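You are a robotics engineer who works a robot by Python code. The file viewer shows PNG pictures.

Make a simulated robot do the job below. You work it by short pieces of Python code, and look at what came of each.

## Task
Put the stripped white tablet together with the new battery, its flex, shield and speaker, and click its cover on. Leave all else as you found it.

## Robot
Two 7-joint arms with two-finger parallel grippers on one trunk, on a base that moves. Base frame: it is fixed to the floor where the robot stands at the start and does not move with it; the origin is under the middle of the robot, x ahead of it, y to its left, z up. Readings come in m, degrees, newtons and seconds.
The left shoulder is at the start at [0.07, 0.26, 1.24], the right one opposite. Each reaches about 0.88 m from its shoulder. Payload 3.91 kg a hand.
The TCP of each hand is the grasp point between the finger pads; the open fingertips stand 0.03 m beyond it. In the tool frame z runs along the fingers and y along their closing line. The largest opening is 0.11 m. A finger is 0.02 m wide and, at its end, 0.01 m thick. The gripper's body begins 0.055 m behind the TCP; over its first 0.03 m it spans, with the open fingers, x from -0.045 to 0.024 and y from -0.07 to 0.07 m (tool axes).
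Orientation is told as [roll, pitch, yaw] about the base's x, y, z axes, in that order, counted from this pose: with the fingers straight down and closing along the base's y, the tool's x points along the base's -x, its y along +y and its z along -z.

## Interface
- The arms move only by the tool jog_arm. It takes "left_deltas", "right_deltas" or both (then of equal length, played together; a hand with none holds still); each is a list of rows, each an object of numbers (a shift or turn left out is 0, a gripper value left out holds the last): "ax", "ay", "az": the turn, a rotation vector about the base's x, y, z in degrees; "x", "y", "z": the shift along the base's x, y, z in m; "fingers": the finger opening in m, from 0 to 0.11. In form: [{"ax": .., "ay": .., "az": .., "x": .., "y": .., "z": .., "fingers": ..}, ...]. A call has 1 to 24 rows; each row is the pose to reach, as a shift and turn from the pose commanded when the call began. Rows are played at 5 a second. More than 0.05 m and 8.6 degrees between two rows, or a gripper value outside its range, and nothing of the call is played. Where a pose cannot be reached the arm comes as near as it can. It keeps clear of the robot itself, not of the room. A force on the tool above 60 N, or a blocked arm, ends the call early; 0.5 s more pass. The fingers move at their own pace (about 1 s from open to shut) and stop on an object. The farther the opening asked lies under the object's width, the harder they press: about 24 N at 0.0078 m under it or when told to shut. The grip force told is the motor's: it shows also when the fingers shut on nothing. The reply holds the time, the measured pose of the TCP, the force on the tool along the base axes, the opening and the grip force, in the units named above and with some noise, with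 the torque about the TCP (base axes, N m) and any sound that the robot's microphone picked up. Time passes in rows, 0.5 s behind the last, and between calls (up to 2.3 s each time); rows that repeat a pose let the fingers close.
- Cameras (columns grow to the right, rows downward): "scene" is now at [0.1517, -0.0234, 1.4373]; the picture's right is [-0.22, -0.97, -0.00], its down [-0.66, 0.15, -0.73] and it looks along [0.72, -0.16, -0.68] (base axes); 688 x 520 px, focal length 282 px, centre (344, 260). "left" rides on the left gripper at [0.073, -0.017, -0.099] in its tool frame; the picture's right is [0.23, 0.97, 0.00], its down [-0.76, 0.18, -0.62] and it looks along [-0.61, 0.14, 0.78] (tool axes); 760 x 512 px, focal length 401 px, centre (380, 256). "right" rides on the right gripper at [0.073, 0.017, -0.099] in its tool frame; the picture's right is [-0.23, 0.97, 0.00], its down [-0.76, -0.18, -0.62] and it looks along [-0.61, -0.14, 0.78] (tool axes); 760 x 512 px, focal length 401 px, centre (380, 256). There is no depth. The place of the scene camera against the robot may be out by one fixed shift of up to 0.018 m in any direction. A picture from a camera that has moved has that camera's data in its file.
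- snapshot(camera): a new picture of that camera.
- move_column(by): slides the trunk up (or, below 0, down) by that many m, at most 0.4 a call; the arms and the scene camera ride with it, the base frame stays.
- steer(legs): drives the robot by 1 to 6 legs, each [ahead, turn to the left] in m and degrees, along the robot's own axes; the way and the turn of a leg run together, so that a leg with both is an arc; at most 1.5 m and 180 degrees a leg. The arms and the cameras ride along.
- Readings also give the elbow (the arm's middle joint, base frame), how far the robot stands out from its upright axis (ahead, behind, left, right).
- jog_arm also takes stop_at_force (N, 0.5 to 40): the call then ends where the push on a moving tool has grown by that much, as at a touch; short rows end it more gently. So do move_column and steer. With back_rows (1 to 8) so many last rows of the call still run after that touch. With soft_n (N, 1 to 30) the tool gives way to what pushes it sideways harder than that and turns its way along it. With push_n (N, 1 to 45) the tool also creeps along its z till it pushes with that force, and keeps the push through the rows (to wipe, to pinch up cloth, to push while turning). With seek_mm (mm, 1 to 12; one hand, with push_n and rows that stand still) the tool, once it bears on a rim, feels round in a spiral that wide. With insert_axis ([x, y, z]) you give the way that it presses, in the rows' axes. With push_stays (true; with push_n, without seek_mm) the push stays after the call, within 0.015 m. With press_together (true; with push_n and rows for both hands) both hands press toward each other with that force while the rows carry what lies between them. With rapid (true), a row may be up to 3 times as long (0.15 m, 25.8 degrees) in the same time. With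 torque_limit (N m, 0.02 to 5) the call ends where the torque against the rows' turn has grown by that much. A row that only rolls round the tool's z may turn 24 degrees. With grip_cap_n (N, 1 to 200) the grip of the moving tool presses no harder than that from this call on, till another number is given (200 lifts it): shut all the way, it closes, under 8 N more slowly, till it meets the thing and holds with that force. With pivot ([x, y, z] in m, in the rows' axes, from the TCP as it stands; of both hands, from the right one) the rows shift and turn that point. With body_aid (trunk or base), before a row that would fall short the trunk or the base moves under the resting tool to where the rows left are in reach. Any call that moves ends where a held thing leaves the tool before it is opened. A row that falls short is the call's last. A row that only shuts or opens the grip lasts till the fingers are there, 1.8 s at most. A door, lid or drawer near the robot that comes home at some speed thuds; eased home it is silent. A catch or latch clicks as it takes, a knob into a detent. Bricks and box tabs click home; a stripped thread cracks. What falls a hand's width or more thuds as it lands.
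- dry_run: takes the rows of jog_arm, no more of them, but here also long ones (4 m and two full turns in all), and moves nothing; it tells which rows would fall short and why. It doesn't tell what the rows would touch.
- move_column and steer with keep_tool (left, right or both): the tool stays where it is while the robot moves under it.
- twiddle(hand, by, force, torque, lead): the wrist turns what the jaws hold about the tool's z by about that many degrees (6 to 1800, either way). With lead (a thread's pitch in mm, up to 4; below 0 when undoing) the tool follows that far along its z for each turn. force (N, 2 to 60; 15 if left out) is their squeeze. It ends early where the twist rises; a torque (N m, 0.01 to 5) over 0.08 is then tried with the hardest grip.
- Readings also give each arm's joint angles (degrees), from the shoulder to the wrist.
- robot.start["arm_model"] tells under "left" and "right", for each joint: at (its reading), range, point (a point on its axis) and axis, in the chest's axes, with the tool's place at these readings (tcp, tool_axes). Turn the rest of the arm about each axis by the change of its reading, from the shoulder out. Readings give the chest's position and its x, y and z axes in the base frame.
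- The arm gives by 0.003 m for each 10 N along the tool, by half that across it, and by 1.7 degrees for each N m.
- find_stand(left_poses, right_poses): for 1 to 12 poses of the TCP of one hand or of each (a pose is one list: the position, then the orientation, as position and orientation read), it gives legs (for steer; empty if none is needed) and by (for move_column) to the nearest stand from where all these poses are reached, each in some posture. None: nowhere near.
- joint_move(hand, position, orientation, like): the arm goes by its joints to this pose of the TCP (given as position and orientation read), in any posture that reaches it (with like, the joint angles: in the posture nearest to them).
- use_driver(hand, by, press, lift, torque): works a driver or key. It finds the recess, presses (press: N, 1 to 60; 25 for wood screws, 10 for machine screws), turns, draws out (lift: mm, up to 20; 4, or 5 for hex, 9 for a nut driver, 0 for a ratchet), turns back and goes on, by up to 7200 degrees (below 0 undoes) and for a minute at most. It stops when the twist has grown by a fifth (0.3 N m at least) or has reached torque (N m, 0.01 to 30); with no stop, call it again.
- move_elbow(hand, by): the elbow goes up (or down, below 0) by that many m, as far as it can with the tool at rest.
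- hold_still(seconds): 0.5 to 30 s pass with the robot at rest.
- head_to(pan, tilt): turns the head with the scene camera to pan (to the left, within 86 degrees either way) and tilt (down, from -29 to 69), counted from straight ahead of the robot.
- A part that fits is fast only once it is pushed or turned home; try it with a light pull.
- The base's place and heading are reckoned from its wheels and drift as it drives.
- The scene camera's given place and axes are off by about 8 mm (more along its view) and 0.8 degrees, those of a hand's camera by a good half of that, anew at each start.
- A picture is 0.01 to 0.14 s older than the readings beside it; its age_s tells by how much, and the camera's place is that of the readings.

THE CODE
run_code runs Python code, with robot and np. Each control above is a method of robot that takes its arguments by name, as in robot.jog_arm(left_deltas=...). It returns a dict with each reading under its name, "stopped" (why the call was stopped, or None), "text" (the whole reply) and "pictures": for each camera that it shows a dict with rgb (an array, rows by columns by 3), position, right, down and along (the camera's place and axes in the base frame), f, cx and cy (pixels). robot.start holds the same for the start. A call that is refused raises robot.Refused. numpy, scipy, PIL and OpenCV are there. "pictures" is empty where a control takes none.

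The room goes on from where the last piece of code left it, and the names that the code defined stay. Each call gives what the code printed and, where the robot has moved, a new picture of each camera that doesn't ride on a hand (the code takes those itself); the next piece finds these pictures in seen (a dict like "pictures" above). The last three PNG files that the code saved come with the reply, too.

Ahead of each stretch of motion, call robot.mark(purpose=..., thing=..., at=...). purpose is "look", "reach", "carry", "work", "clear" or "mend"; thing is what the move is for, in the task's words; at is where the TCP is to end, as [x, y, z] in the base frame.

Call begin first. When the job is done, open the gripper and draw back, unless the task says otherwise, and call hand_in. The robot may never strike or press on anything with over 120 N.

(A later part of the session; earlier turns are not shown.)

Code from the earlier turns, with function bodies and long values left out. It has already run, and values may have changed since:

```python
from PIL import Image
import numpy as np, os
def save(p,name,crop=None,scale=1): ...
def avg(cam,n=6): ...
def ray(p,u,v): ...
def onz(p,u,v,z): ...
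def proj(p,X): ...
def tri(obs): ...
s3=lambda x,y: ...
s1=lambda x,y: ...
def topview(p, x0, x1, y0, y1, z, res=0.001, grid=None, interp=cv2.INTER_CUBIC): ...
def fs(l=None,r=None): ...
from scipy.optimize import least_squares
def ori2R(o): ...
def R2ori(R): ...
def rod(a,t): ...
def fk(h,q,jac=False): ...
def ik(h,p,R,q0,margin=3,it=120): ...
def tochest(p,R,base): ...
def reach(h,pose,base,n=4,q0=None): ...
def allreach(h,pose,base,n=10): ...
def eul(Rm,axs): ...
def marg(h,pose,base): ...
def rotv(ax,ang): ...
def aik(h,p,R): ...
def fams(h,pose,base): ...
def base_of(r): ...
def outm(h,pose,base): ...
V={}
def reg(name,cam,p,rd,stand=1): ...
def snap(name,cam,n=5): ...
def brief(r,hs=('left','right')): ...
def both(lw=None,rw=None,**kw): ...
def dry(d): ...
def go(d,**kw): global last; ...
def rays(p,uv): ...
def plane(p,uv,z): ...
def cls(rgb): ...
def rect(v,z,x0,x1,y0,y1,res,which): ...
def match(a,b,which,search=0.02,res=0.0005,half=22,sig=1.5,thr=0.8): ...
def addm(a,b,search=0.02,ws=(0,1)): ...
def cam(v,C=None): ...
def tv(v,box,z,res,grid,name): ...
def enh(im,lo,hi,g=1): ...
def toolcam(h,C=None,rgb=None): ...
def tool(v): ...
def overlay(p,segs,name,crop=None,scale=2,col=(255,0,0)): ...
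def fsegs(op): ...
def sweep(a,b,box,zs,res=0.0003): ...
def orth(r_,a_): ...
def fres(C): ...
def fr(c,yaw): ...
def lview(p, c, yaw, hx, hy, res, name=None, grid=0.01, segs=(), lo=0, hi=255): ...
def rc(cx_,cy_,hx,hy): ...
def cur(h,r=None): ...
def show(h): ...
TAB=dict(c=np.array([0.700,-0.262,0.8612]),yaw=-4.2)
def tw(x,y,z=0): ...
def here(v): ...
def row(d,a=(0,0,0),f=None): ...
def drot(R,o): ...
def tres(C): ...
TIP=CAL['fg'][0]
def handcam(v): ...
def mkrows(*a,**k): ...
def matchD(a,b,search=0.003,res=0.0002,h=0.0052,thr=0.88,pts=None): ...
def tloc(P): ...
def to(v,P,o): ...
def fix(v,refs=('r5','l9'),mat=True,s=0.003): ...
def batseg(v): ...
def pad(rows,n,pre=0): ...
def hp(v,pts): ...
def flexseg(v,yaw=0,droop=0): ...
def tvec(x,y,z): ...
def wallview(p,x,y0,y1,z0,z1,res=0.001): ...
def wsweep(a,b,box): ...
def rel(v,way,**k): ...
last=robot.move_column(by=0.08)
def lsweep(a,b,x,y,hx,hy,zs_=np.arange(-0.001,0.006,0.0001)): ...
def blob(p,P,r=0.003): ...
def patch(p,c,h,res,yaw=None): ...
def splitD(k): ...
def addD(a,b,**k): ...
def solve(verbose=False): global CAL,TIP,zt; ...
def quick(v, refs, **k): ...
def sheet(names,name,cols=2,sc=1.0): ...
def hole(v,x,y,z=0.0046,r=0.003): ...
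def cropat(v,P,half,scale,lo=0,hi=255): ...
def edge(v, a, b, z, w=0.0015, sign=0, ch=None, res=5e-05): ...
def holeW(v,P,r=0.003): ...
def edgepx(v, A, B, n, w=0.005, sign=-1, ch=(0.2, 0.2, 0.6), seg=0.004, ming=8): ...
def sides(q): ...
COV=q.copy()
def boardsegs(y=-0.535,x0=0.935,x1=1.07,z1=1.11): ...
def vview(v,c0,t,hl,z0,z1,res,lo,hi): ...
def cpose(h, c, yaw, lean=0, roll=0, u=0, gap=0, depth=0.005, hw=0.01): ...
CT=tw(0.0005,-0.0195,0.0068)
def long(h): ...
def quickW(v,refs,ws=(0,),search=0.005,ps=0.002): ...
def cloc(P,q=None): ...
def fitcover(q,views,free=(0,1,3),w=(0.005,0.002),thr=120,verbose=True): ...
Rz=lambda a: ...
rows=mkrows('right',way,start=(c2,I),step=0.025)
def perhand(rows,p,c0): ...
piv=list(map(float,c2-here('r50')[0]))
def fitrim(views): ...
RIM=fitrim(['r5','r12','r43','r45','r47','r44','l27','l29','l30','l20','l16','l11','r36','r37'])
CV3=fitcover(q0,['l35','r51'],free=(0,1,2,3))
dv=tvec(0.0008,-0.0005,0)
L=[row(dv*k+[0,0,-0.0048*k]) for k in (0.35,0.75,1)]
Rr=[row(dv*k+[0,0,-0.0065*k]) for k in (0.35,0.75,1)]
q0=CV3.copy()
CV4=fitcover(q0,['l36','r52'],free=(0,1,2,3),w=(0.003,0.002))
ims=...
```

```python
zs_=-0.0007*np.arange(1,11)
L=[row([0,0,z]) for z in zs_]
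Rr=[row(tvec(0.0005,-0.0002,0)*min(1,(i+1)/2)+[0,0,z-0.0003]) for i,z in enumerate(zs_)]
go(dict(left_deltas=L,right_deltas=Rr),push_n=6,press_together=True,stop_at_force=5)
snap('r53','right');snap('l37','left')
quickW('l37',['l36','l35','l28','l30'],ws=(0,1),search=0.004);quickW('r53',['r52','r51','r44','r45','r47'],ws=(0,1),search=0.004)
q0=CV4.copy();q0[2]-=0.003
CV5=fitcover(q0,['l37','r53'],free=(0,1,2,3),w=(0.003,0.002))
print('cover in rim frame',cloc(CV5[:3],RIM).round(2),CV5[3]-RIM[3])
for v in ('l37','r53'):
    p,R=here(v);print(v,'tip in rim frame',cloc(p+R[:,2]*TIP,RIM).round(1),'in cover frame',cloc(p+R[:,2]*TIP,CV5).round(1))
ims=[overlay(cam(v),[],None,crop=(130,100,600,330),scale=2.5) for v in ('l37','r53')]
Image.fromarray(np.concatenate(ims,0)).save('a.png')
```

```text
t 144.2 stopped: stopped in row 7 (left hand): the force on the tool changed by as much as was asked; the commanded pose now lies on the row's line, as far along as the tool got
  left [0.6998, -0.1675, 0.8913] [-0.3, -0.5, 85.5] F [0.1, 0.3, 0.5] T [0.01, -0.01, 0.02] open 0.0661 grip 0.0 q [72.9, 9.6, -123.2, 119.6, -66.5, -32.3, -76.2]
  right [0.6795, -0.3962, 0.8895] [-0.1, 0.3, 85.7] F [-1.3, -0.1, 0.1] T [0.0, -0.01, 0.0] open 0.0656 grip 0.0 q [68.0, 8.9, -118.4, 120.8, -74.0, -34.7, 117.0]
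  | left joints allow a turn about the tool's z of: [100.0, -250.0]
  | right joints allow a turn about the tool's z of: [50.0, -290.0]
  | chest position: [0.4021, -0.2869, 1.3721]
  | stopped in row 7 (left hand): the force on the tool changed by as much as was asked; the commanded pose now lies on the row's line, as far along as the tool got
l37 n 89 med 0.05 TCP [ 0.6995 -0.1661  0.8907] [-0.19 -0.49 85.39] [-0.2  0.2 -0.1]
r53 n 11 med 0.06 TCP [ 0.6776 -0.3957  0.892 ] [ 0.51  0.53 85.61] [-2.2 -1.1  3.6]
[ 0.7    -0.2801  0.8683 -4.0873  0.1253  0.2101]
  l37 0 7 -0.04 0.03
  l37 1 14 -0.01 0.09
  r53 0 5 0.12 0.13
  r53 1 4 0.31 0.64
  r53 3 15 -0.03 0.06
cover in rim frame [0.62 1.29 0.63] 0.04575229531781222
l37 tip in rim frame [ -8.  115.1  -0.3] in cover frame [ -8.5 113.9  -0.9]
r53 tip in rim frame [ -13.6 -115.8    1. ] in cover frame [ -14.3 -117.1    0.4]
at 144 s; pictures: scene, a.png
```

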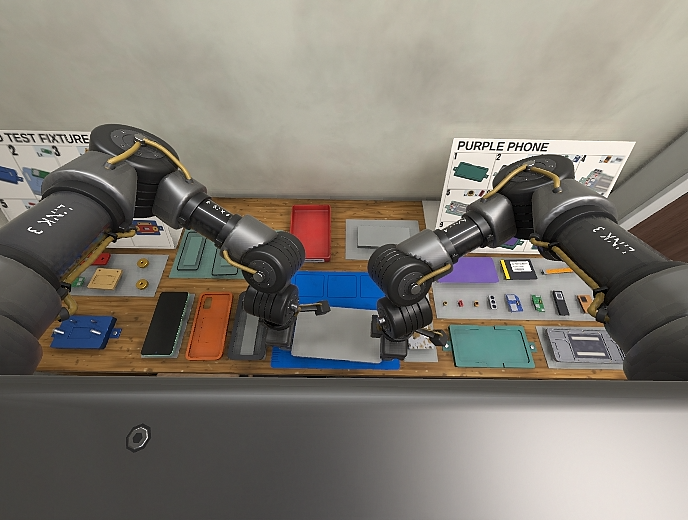

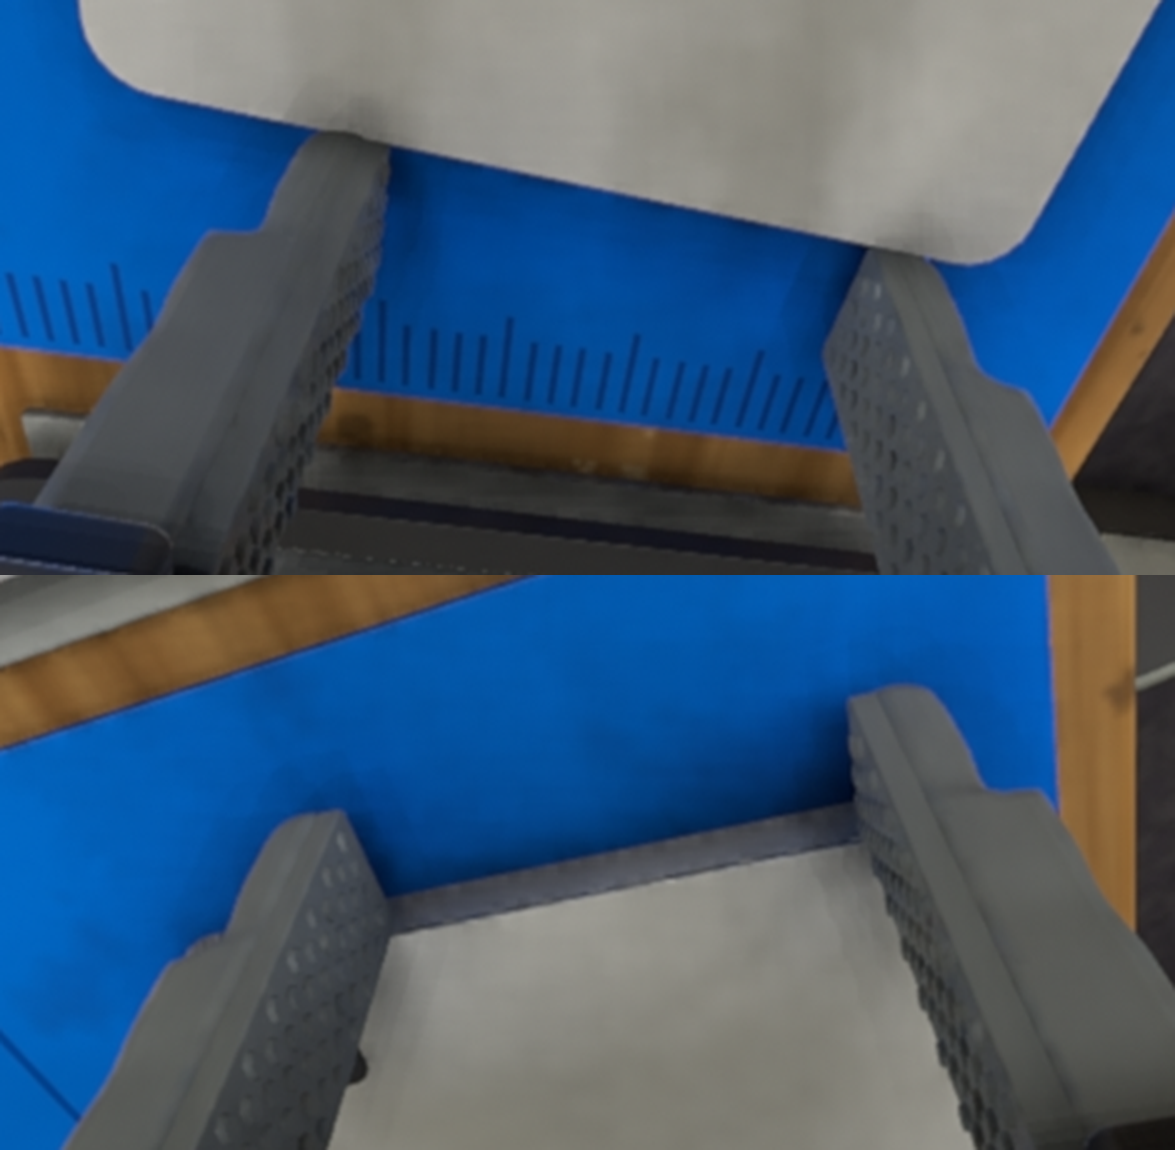

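```python
robot.mark(purpose='work',thing='cover',at=list(map(float,tw(-0.010,-0.0195-0.092,0.0068+TIP))))
def inn(s,dz):
    return [row(tvec(0,s*0.001,0.002+dz)),row(tvec(0,s*0.001,0.007+dz)),row(tvec(0,-s*0.011,0.009+dz)),row(tvec(0,-s*0.022,0.007+dz))]
d=dict(left_deltas=inn(1,0),right_deltas=inn(-1,0.0005));print(robot.dry_run(**d)['text'])
go(d)
snap('r54','right');snap('l38','left')
quickW('l38',['l37','l35','l28','l30'],ws=(0,1),search=0.004);quickW('r54',['r51','r44','r45','r47','r43'],ws=(0,1),search=0.004)
q0=np.r_[RIM[:2],RIM[2]+0.0013,RIM[3],COV[4:]]
CV6=fitcover(q0,['l38','r54'],free=(0,1,2,3),w=(0.003,0.002))
print('cover in rim frame',cloc(CV6[:3],RIM).round(2),CV6[3]-RIM[3])
for v in ('l38','r54'):
    p,R=here(v);print(v,'tip in rim frame',cloc(p+R[:,2]*TIP,RIM).round(1))
ims=[overlay(cam(v),[],None,crop=(130,60,640,330),scale=2.5) for v in ('l38','r54')]
Image.fromarray(np.concatenate(ims,0)).save('a.png')
```

```text
every row is in reach
t 145.5 stopped: None
  left [0.6978, -0.1884, 0.8995] [-0.2, -0.5, 85.5] F [0.5, 0.8, 0.2] T [-0.04, -0.02, 0.0] open 0.0661 grip 0.2 q [73.5, 6.0, -121.9, 119.3, -68.4, -30.5, -72.3]
  right [0.6824, -0.3739, 0.8975] [-0.1, 0.3, 85.7] F [-0.6, 0.2, -0.5] T [-0.04, 0.01, -0.04] open 0.0656 grip 0.1 q [71.0, 4.3, -120.2, 120.0, -72.0, -31.8, 120.2]
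  | left joints allow a turn about the tool's z of: [100.0, -240.0]
  | right joints allow a turn about the tool's z of: [50.0, -290.0]
  | chest position: [0.402, -0.2868, 1.3706]
l38 n 75 med 0.06 TCP [ 0.6969 -0.1879  0.8986] [-0.15 -0.4  85.33] [ 0.1  1.1 -0.4]
r54 n 18 med 0.1 TCP [ 0.6813 -0.3742  0.8963] [-0.04  0.36 85.67] [-1.5  0.9  0.3]
[ 0.6996 -0.2812  0.868  -4.0381  0.1253  0.2101]
  l38 0 12 -0.03 0.07
  l38 1 13 -0.0 0.06
  l38 2 11 0.23 0.09
  r54 0 11 0.08 0.11
  r54 1 3 -0.8 0.35
  r54 3 22 0.08 0.06
cover in rim frame [0.25 0.12 0.32] 0.09502694936644751
l38 tip in rim frame [-9.  93.2  7.6]
r54 tip in rim frame [-11.2 -94.1   5.3]
at 145 s; pictures: scene, a.png
```

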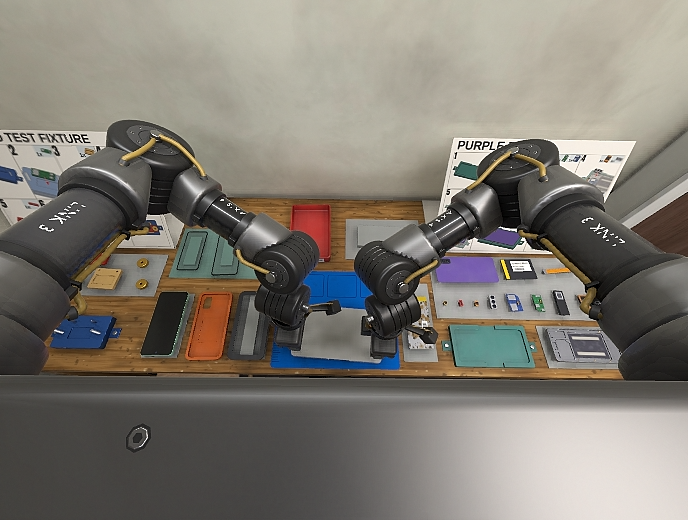

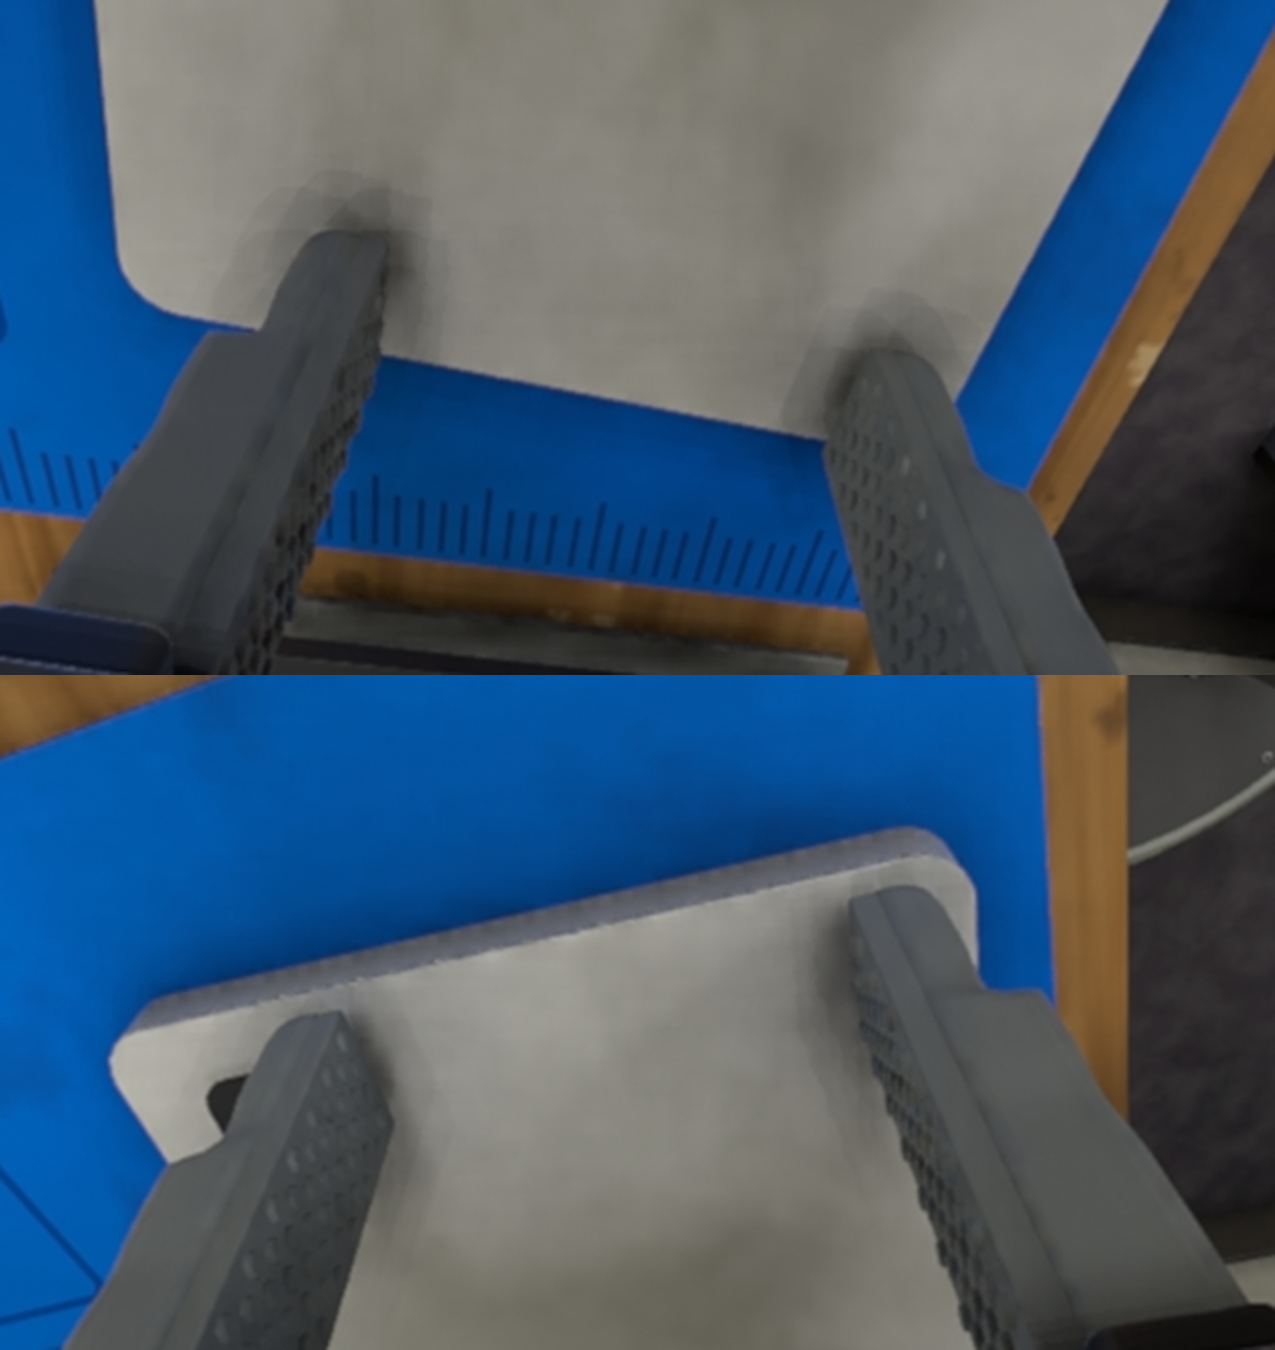

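```python
zs_=np.r_[0.003,0.004,0.004+0.0008*np.arange(1,11)]
L=[row([0,0,-z-0.0023*min(1,(i+1)/2)]) for i,z in enumerate(zs_)];Rr=[row([0,0,-z]) for z in zs_]
go(dict(left_deltas=L,right_deltas=Rr),stop_at_force=18)
print([l for l in last['text'].split('\n') if 'heard' in l])
snap('r55','right');snap('l39','left')
ims=[overlay(cam(v),[],None,crop=(130,60,640,330),scale=2.5) for v in ('l39','r55')]
Image.fromarray(np.concatenate(ims,0)).save('a.png')
```

```text
t 148.1 stopped: stopped in row 11 (left hand): the force on the tool changed by as much as was asked; the commanded pose now lies on the row's line, as far along as the tool got
  left [0.6979, -0.1875, 0.8932] [-0.2, -0.4, 85.4] F [0.7, -0.8, 1.4] T [0.0, -0.01, 0.03] open 0.0658 grip 0.1 q [72.8, 6.3, -122.0, 118.2, -67.8, -30.8, -73.8]
  right [0.6829, -0.3737, 0.8929] [-0.1, 0.3, 85.7] F [1.2, -0.9, 1.2] T [0.0, -0.03, -0.02] open 0.0655 grip 0.1 q [70.4, 4.6, -120.3, 119.1, -71.6, -32.3, 119.1]
  | left joints allow a turn about the tool's z of: [100.0, -250.0]
  | right joints allow a turn about the tool's z of: [50.0, -290.0]
  | chest position: [0.4019, -0.2867, 1.3703]
  | heard: snap
  | stopped in row 11 (left hand): the force on the tool changed by as much as was asked; the commanded pose now lies on the row's line, as far along as the tool got
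['heard: snap']
at 148 s; pictures: scene, a.png
```

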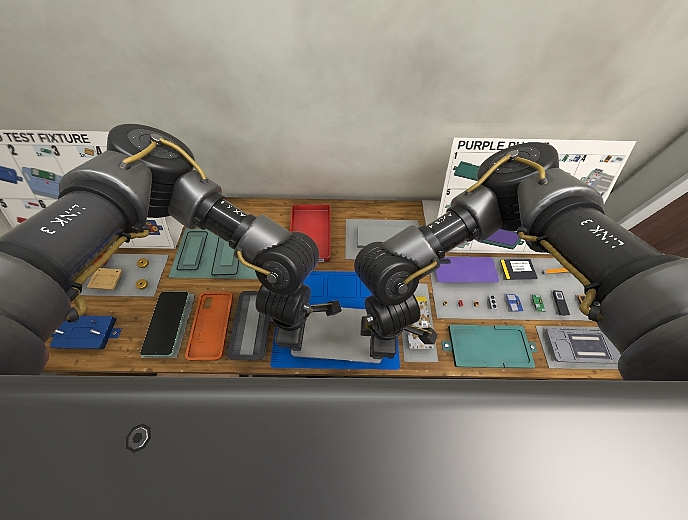

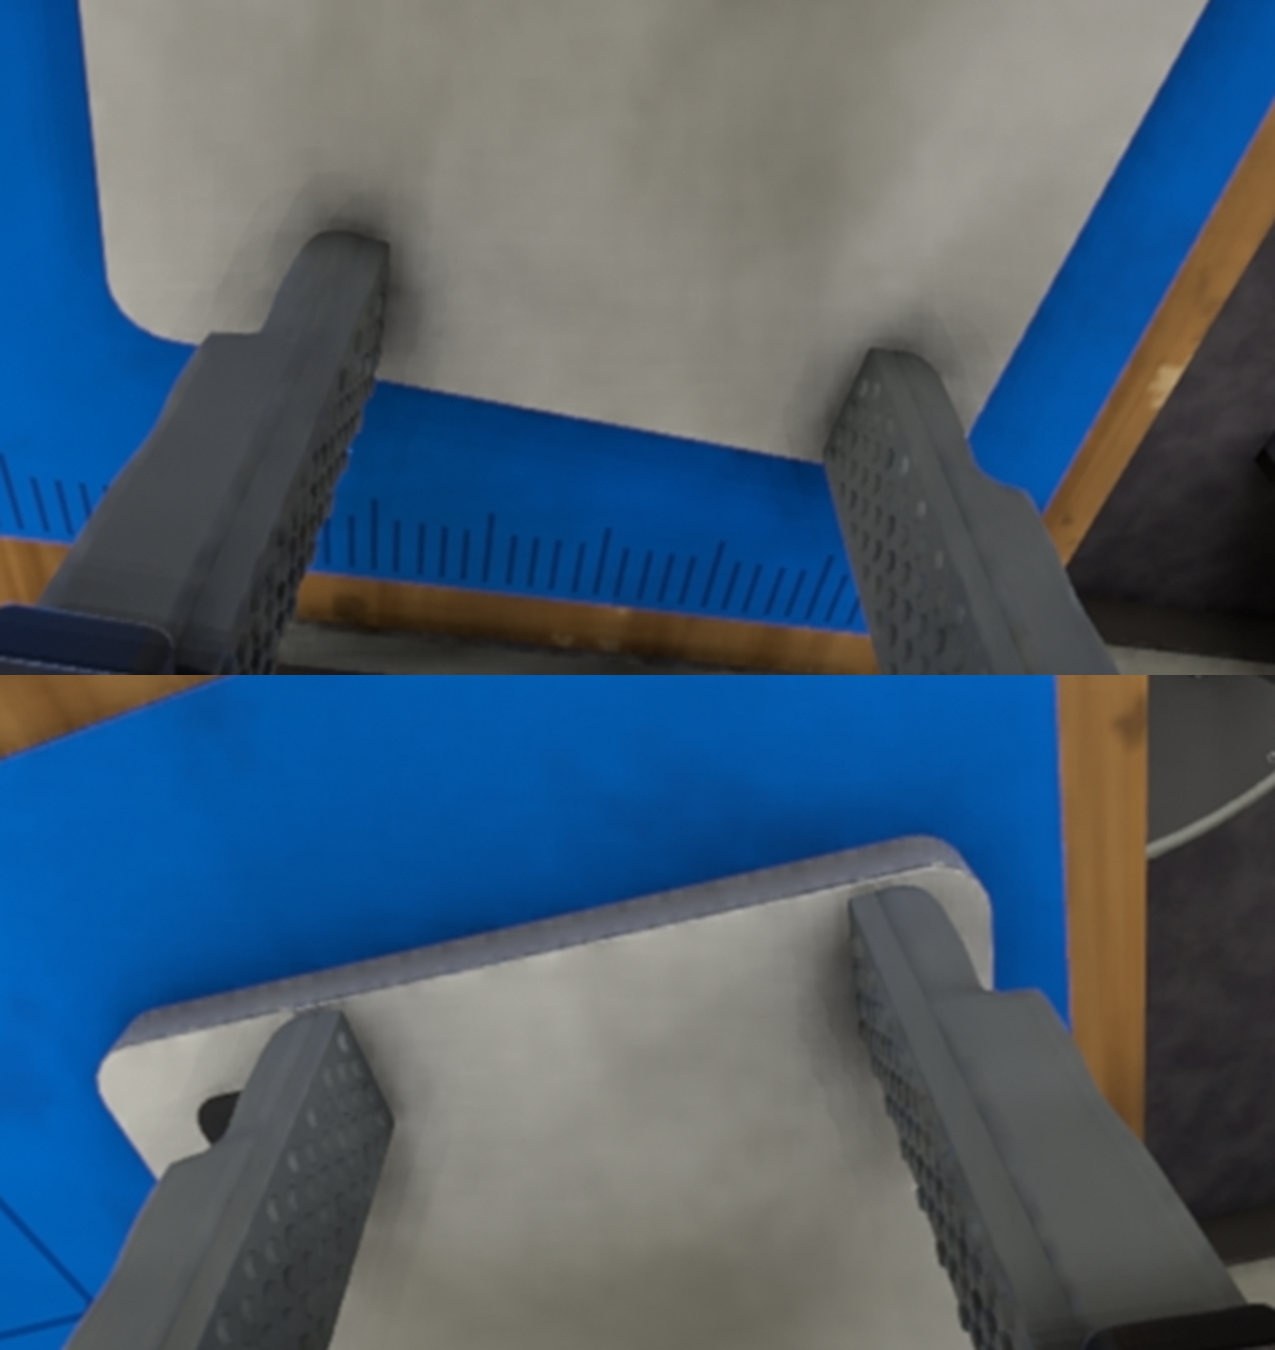

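```python
robot.mark(purpose='work',thing='cover',at=list(map(float,RIM[:3]+[0,0,0.001+TIP])))
pl,_=cur('left');pr,_=cur('right')
L=mkrows('left',[(pl+[0,0.002,0.015],None,None),(pl+[0.02,0.06,0.06],None,None),([0.75,-0.05,1.00],None,0.08)],step=0.035)
dv=tvec(0.0105,0.094,0)
Rr=mkrows('right',[(pr+[0,0,0.009],None,None),(pr+dv*0.5+[0,0,0.013],None,0.1),(pr+dv+[0,0,0.005],None,0.1)],n=len(L),step=0.02)
d=dict(left_deltas=L,right_deltas=Rr);print(len(L),robot.dry_run(**d)['text'])
for a,b in zip(L,Rr):print((pl+[a[k] for k in 'xyz']).round(3),(pr+[b[k] for k in 'xyz']).round(3))
```

```text
7 every row is in reach
[ 0.699 -0.186  0.908] [ 0.682 -0.374  0.901]
[ 0.707 -0.162  0.927] [ 0.685 -0.358  0.903]
[ 0.715 -0.138  0.946] [ 0.689 -0.341  0.905]
[ 0.725 -0.114  0.962] [ 0.692 -0.324  0.905]
[ 0.735 -0.088  0.977] [ 0.695 -0.307  0.902]
[ 0.745 -0.063  0.992] [ 0.698 -0.29   0.899]
[ 0.75 -0.05  1.  ] [ 0.7   -0.281  0.898]
at 148 s; pictures: scene
```

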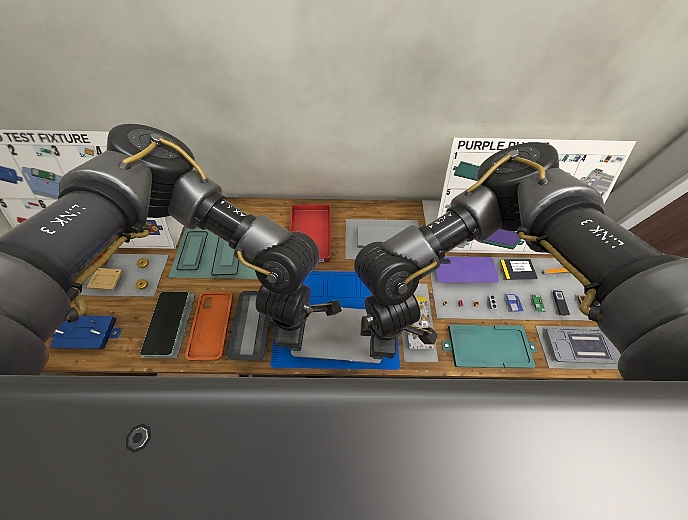

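```python
go(d)
snap('r56','right')
zs_=np.r_[0.003,0.003+0.001*np.arange(1,11)]
go(dict(right_deltas=[row([0,0,-z]) for z in zs_]),stop_at_force=22)
print([l for l in last['text'].split('\n') if 'heard' in l])
snap('r57','right');sheet(['r56','r57'],'a.png')
```

```text
t 149.9 stopped: None
  left [0.7497, -0.0482, 1.0007] [-0.3, -0.3, 85.5] F [-0.2, -0.2, -0.9] T [-0.01, 0.01, -0.02] open 0.0801 grip 0.0 q [90.0, 33.4, -119.4, 134.3, -68.4, -20.4, -87.5]
  right [0.6981, -0.2799, 0.8966] [0.0, 0.3, 85.7] F [-0.1, -0.2, 0.2] T [-0.01, -0.02, -0.02] open 0.0998 grip 0.1 q [71.7, -8.1, -117.5, 105.2, -71.0, -23.7, 118.2]
  | left joints allow a turn about the tool's z of: [80.0, -260.0]
  | right joints allow a turn about the tool's z of: [50.0, -300.0]
  | chest position: [0.402, -0.2869, 1.3707]
t 152.8 stopped: stopped in row 11 (right hand): the force on the tool changed by as much as was asked; the commanded pose now lies on the row's line, as far along as the tool got
  right [0.7002, -0.2789, 0.8935] [-0.1, 0.3, 85.7] F [1.0, 0.9, 1.9] T [0.03, 0.04, -0.01] open 0.0996 grip 0.0 q [71.2, -8.0, -117.6, 104.6, -70.8, -24.1, 117.6]
  | right joints allow a turn about the tool's z of: [50.0, -300.0]
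  | chest position: [0.4018, -0.2865, 1.3704]
  | stopped in row 11 (right hand): the force on the tool changed by as much as was asked; the commanded pose now lies on the row's line, as far along as the tool got
[]
at 153 s; pictures: scene, a.png
```

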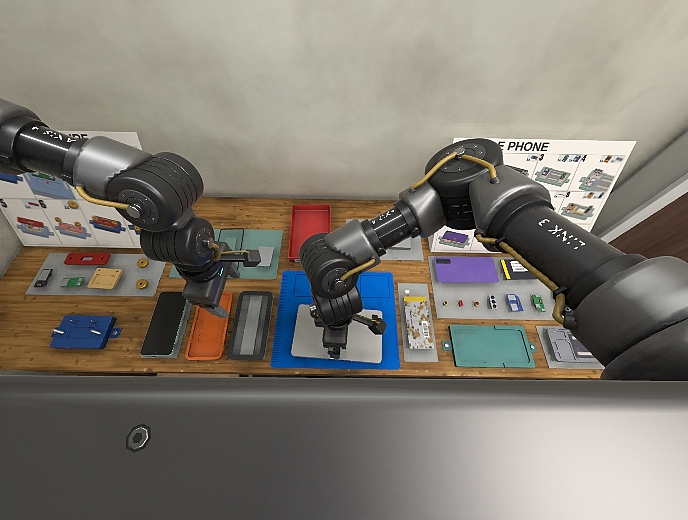

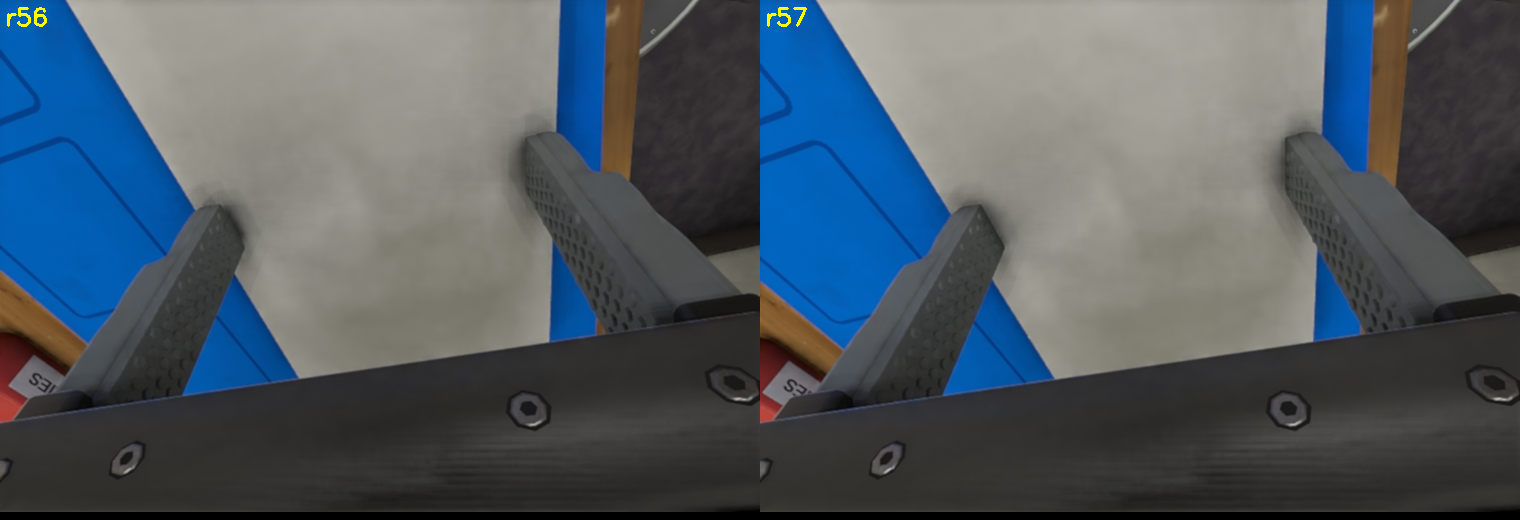

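```python
robot.mark(purpose='clear',thing='cover',at=[0.745,-0.47,1.0])
pr,_=cur('right')
d=dict(right_deltas=mkrows('right',[(pr+[0,0,0.02],None,None),(pr+[0.02,-0.06,0.07],None,None),([0.745,-0.47,1.0],None,None)],step=0.035))
t_=robot.dry_run(**d)['text'];print(t_)
if 'every row' in t_: go(d)
snap('r58','right');snap('l40','left');snap('s21','scene')
sheet(['l40','r58'],'a.png')
a=topview(cam('s2'),0.58,1.14,-1.0,0.55,0.86,0.001);b=topview(cam('s21'),0.58,1.14,-1.0,0.55,0.86,0.001)
Image.fromarray(np.concatenate([a,b],0)).save('b.png')
save(V['s21'],'c.png',crop=(260,190,460,380),scale=6)
```

```text
every row is in reach
t 154.9 stopped: None
  right [0.7457, -0.4705, 0.9999] [-0.1, 0.3, 85.7] F [0.2, 0.1, -0.3] T [0.02, 0.01, -0.03] open 0.0997 grip 0.0 q [89.2, 23.3, -118.0, 133.0, -69.3, -19.4, 110.7]
  | right joints allow a turn about the tool's z of: [60.0, -280.0]
  | chest position: [0.4012, -0.2863, 1.3718]
at 155 s; pictures: scene, a.png, b.png, c.png
```

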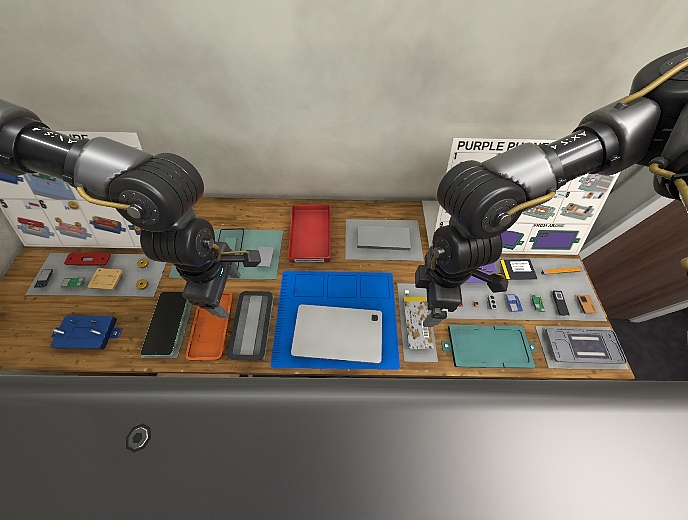

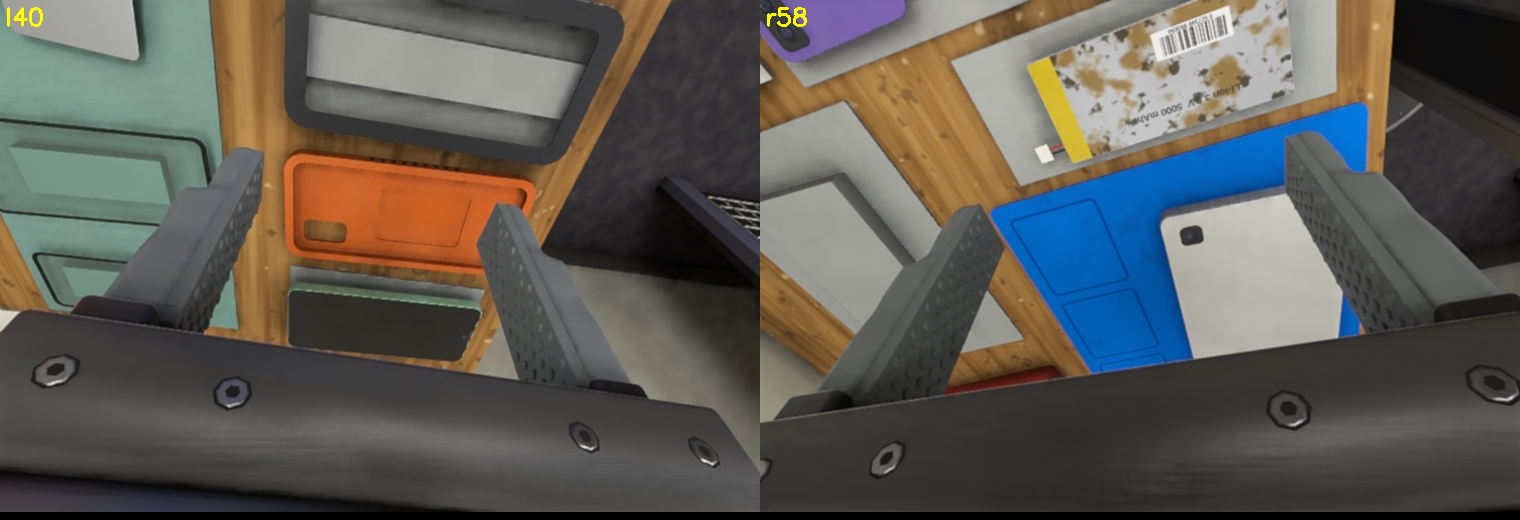

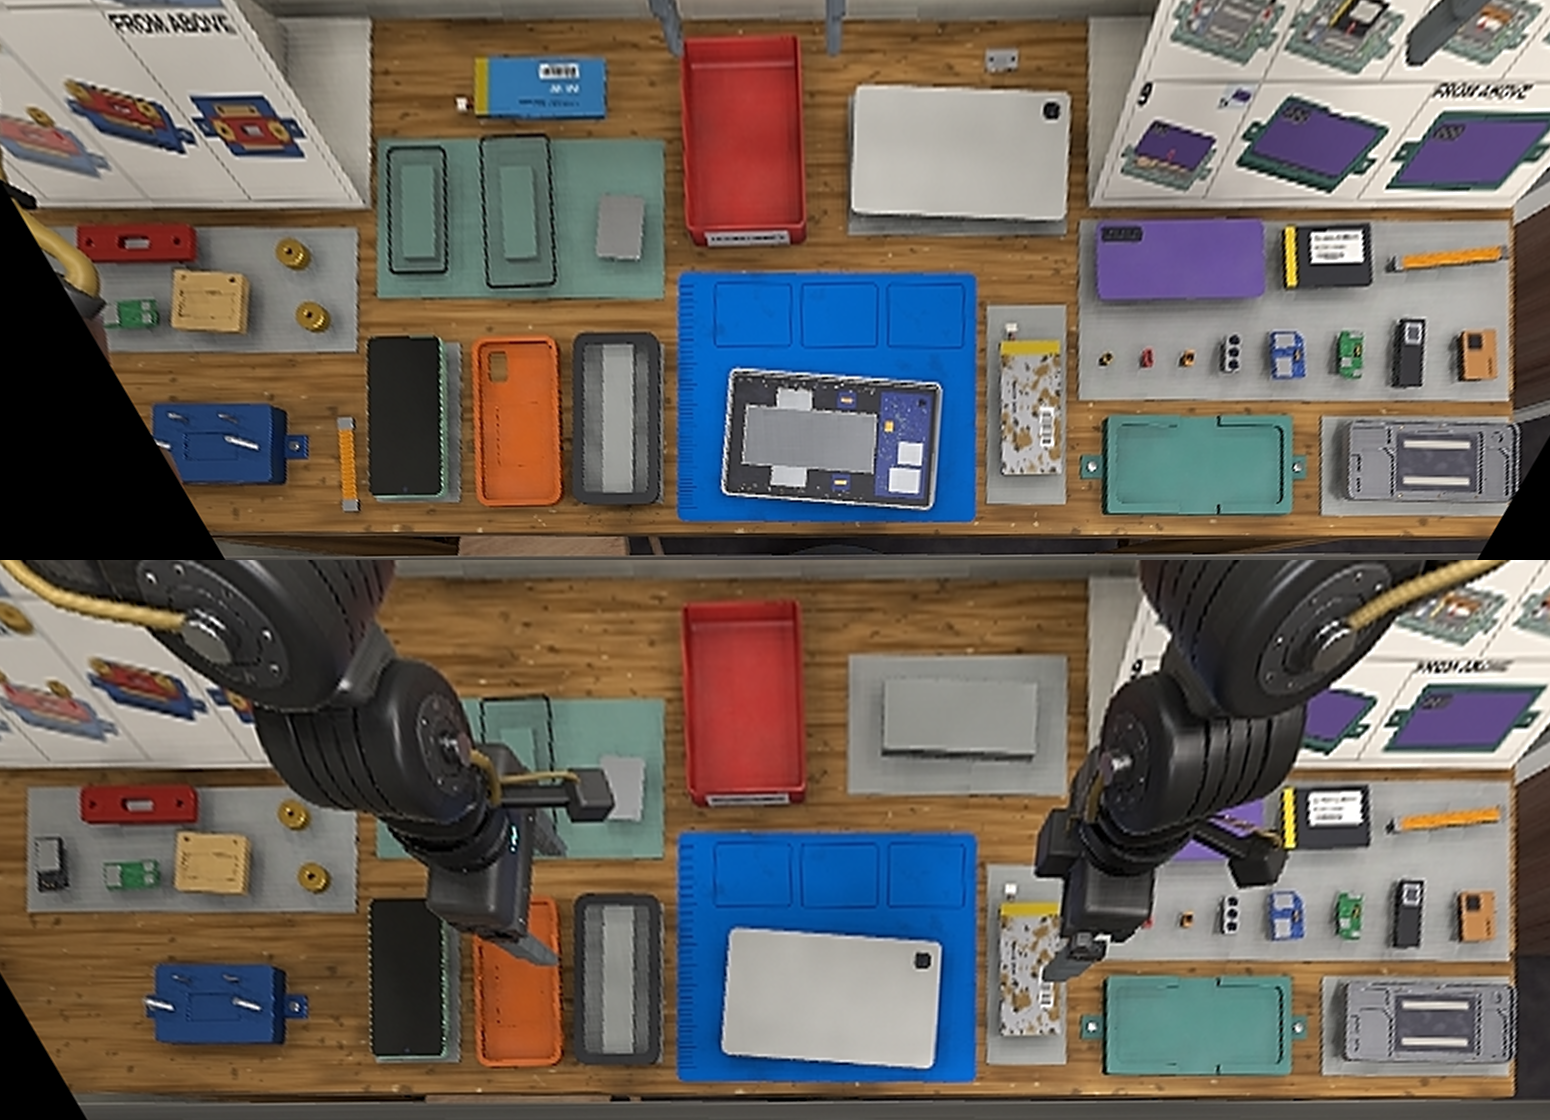

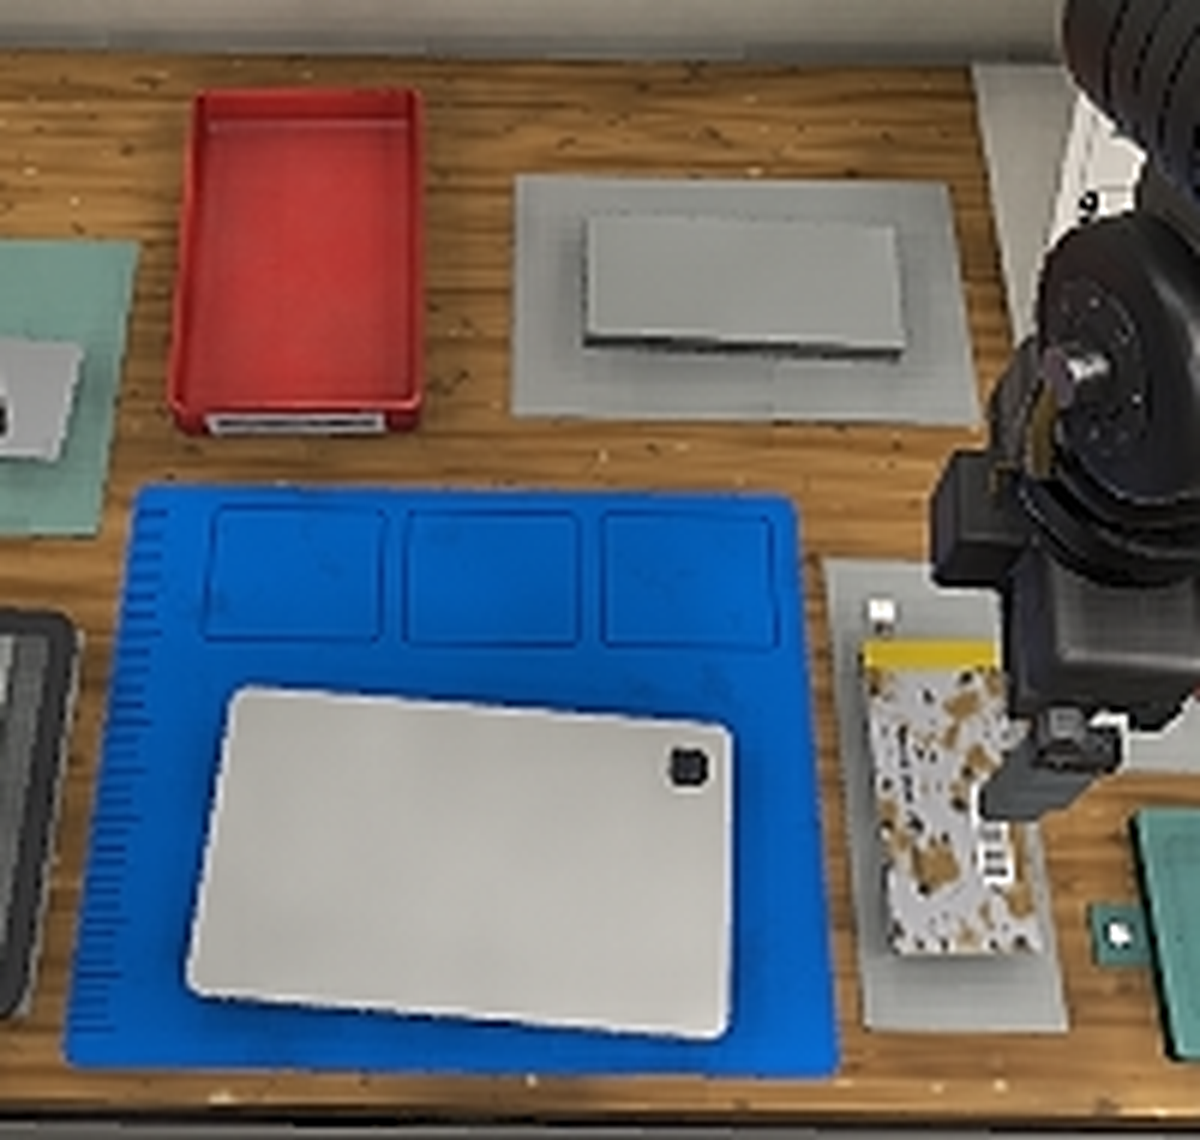

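Request:
hand_in()

```text
Handed in.
```

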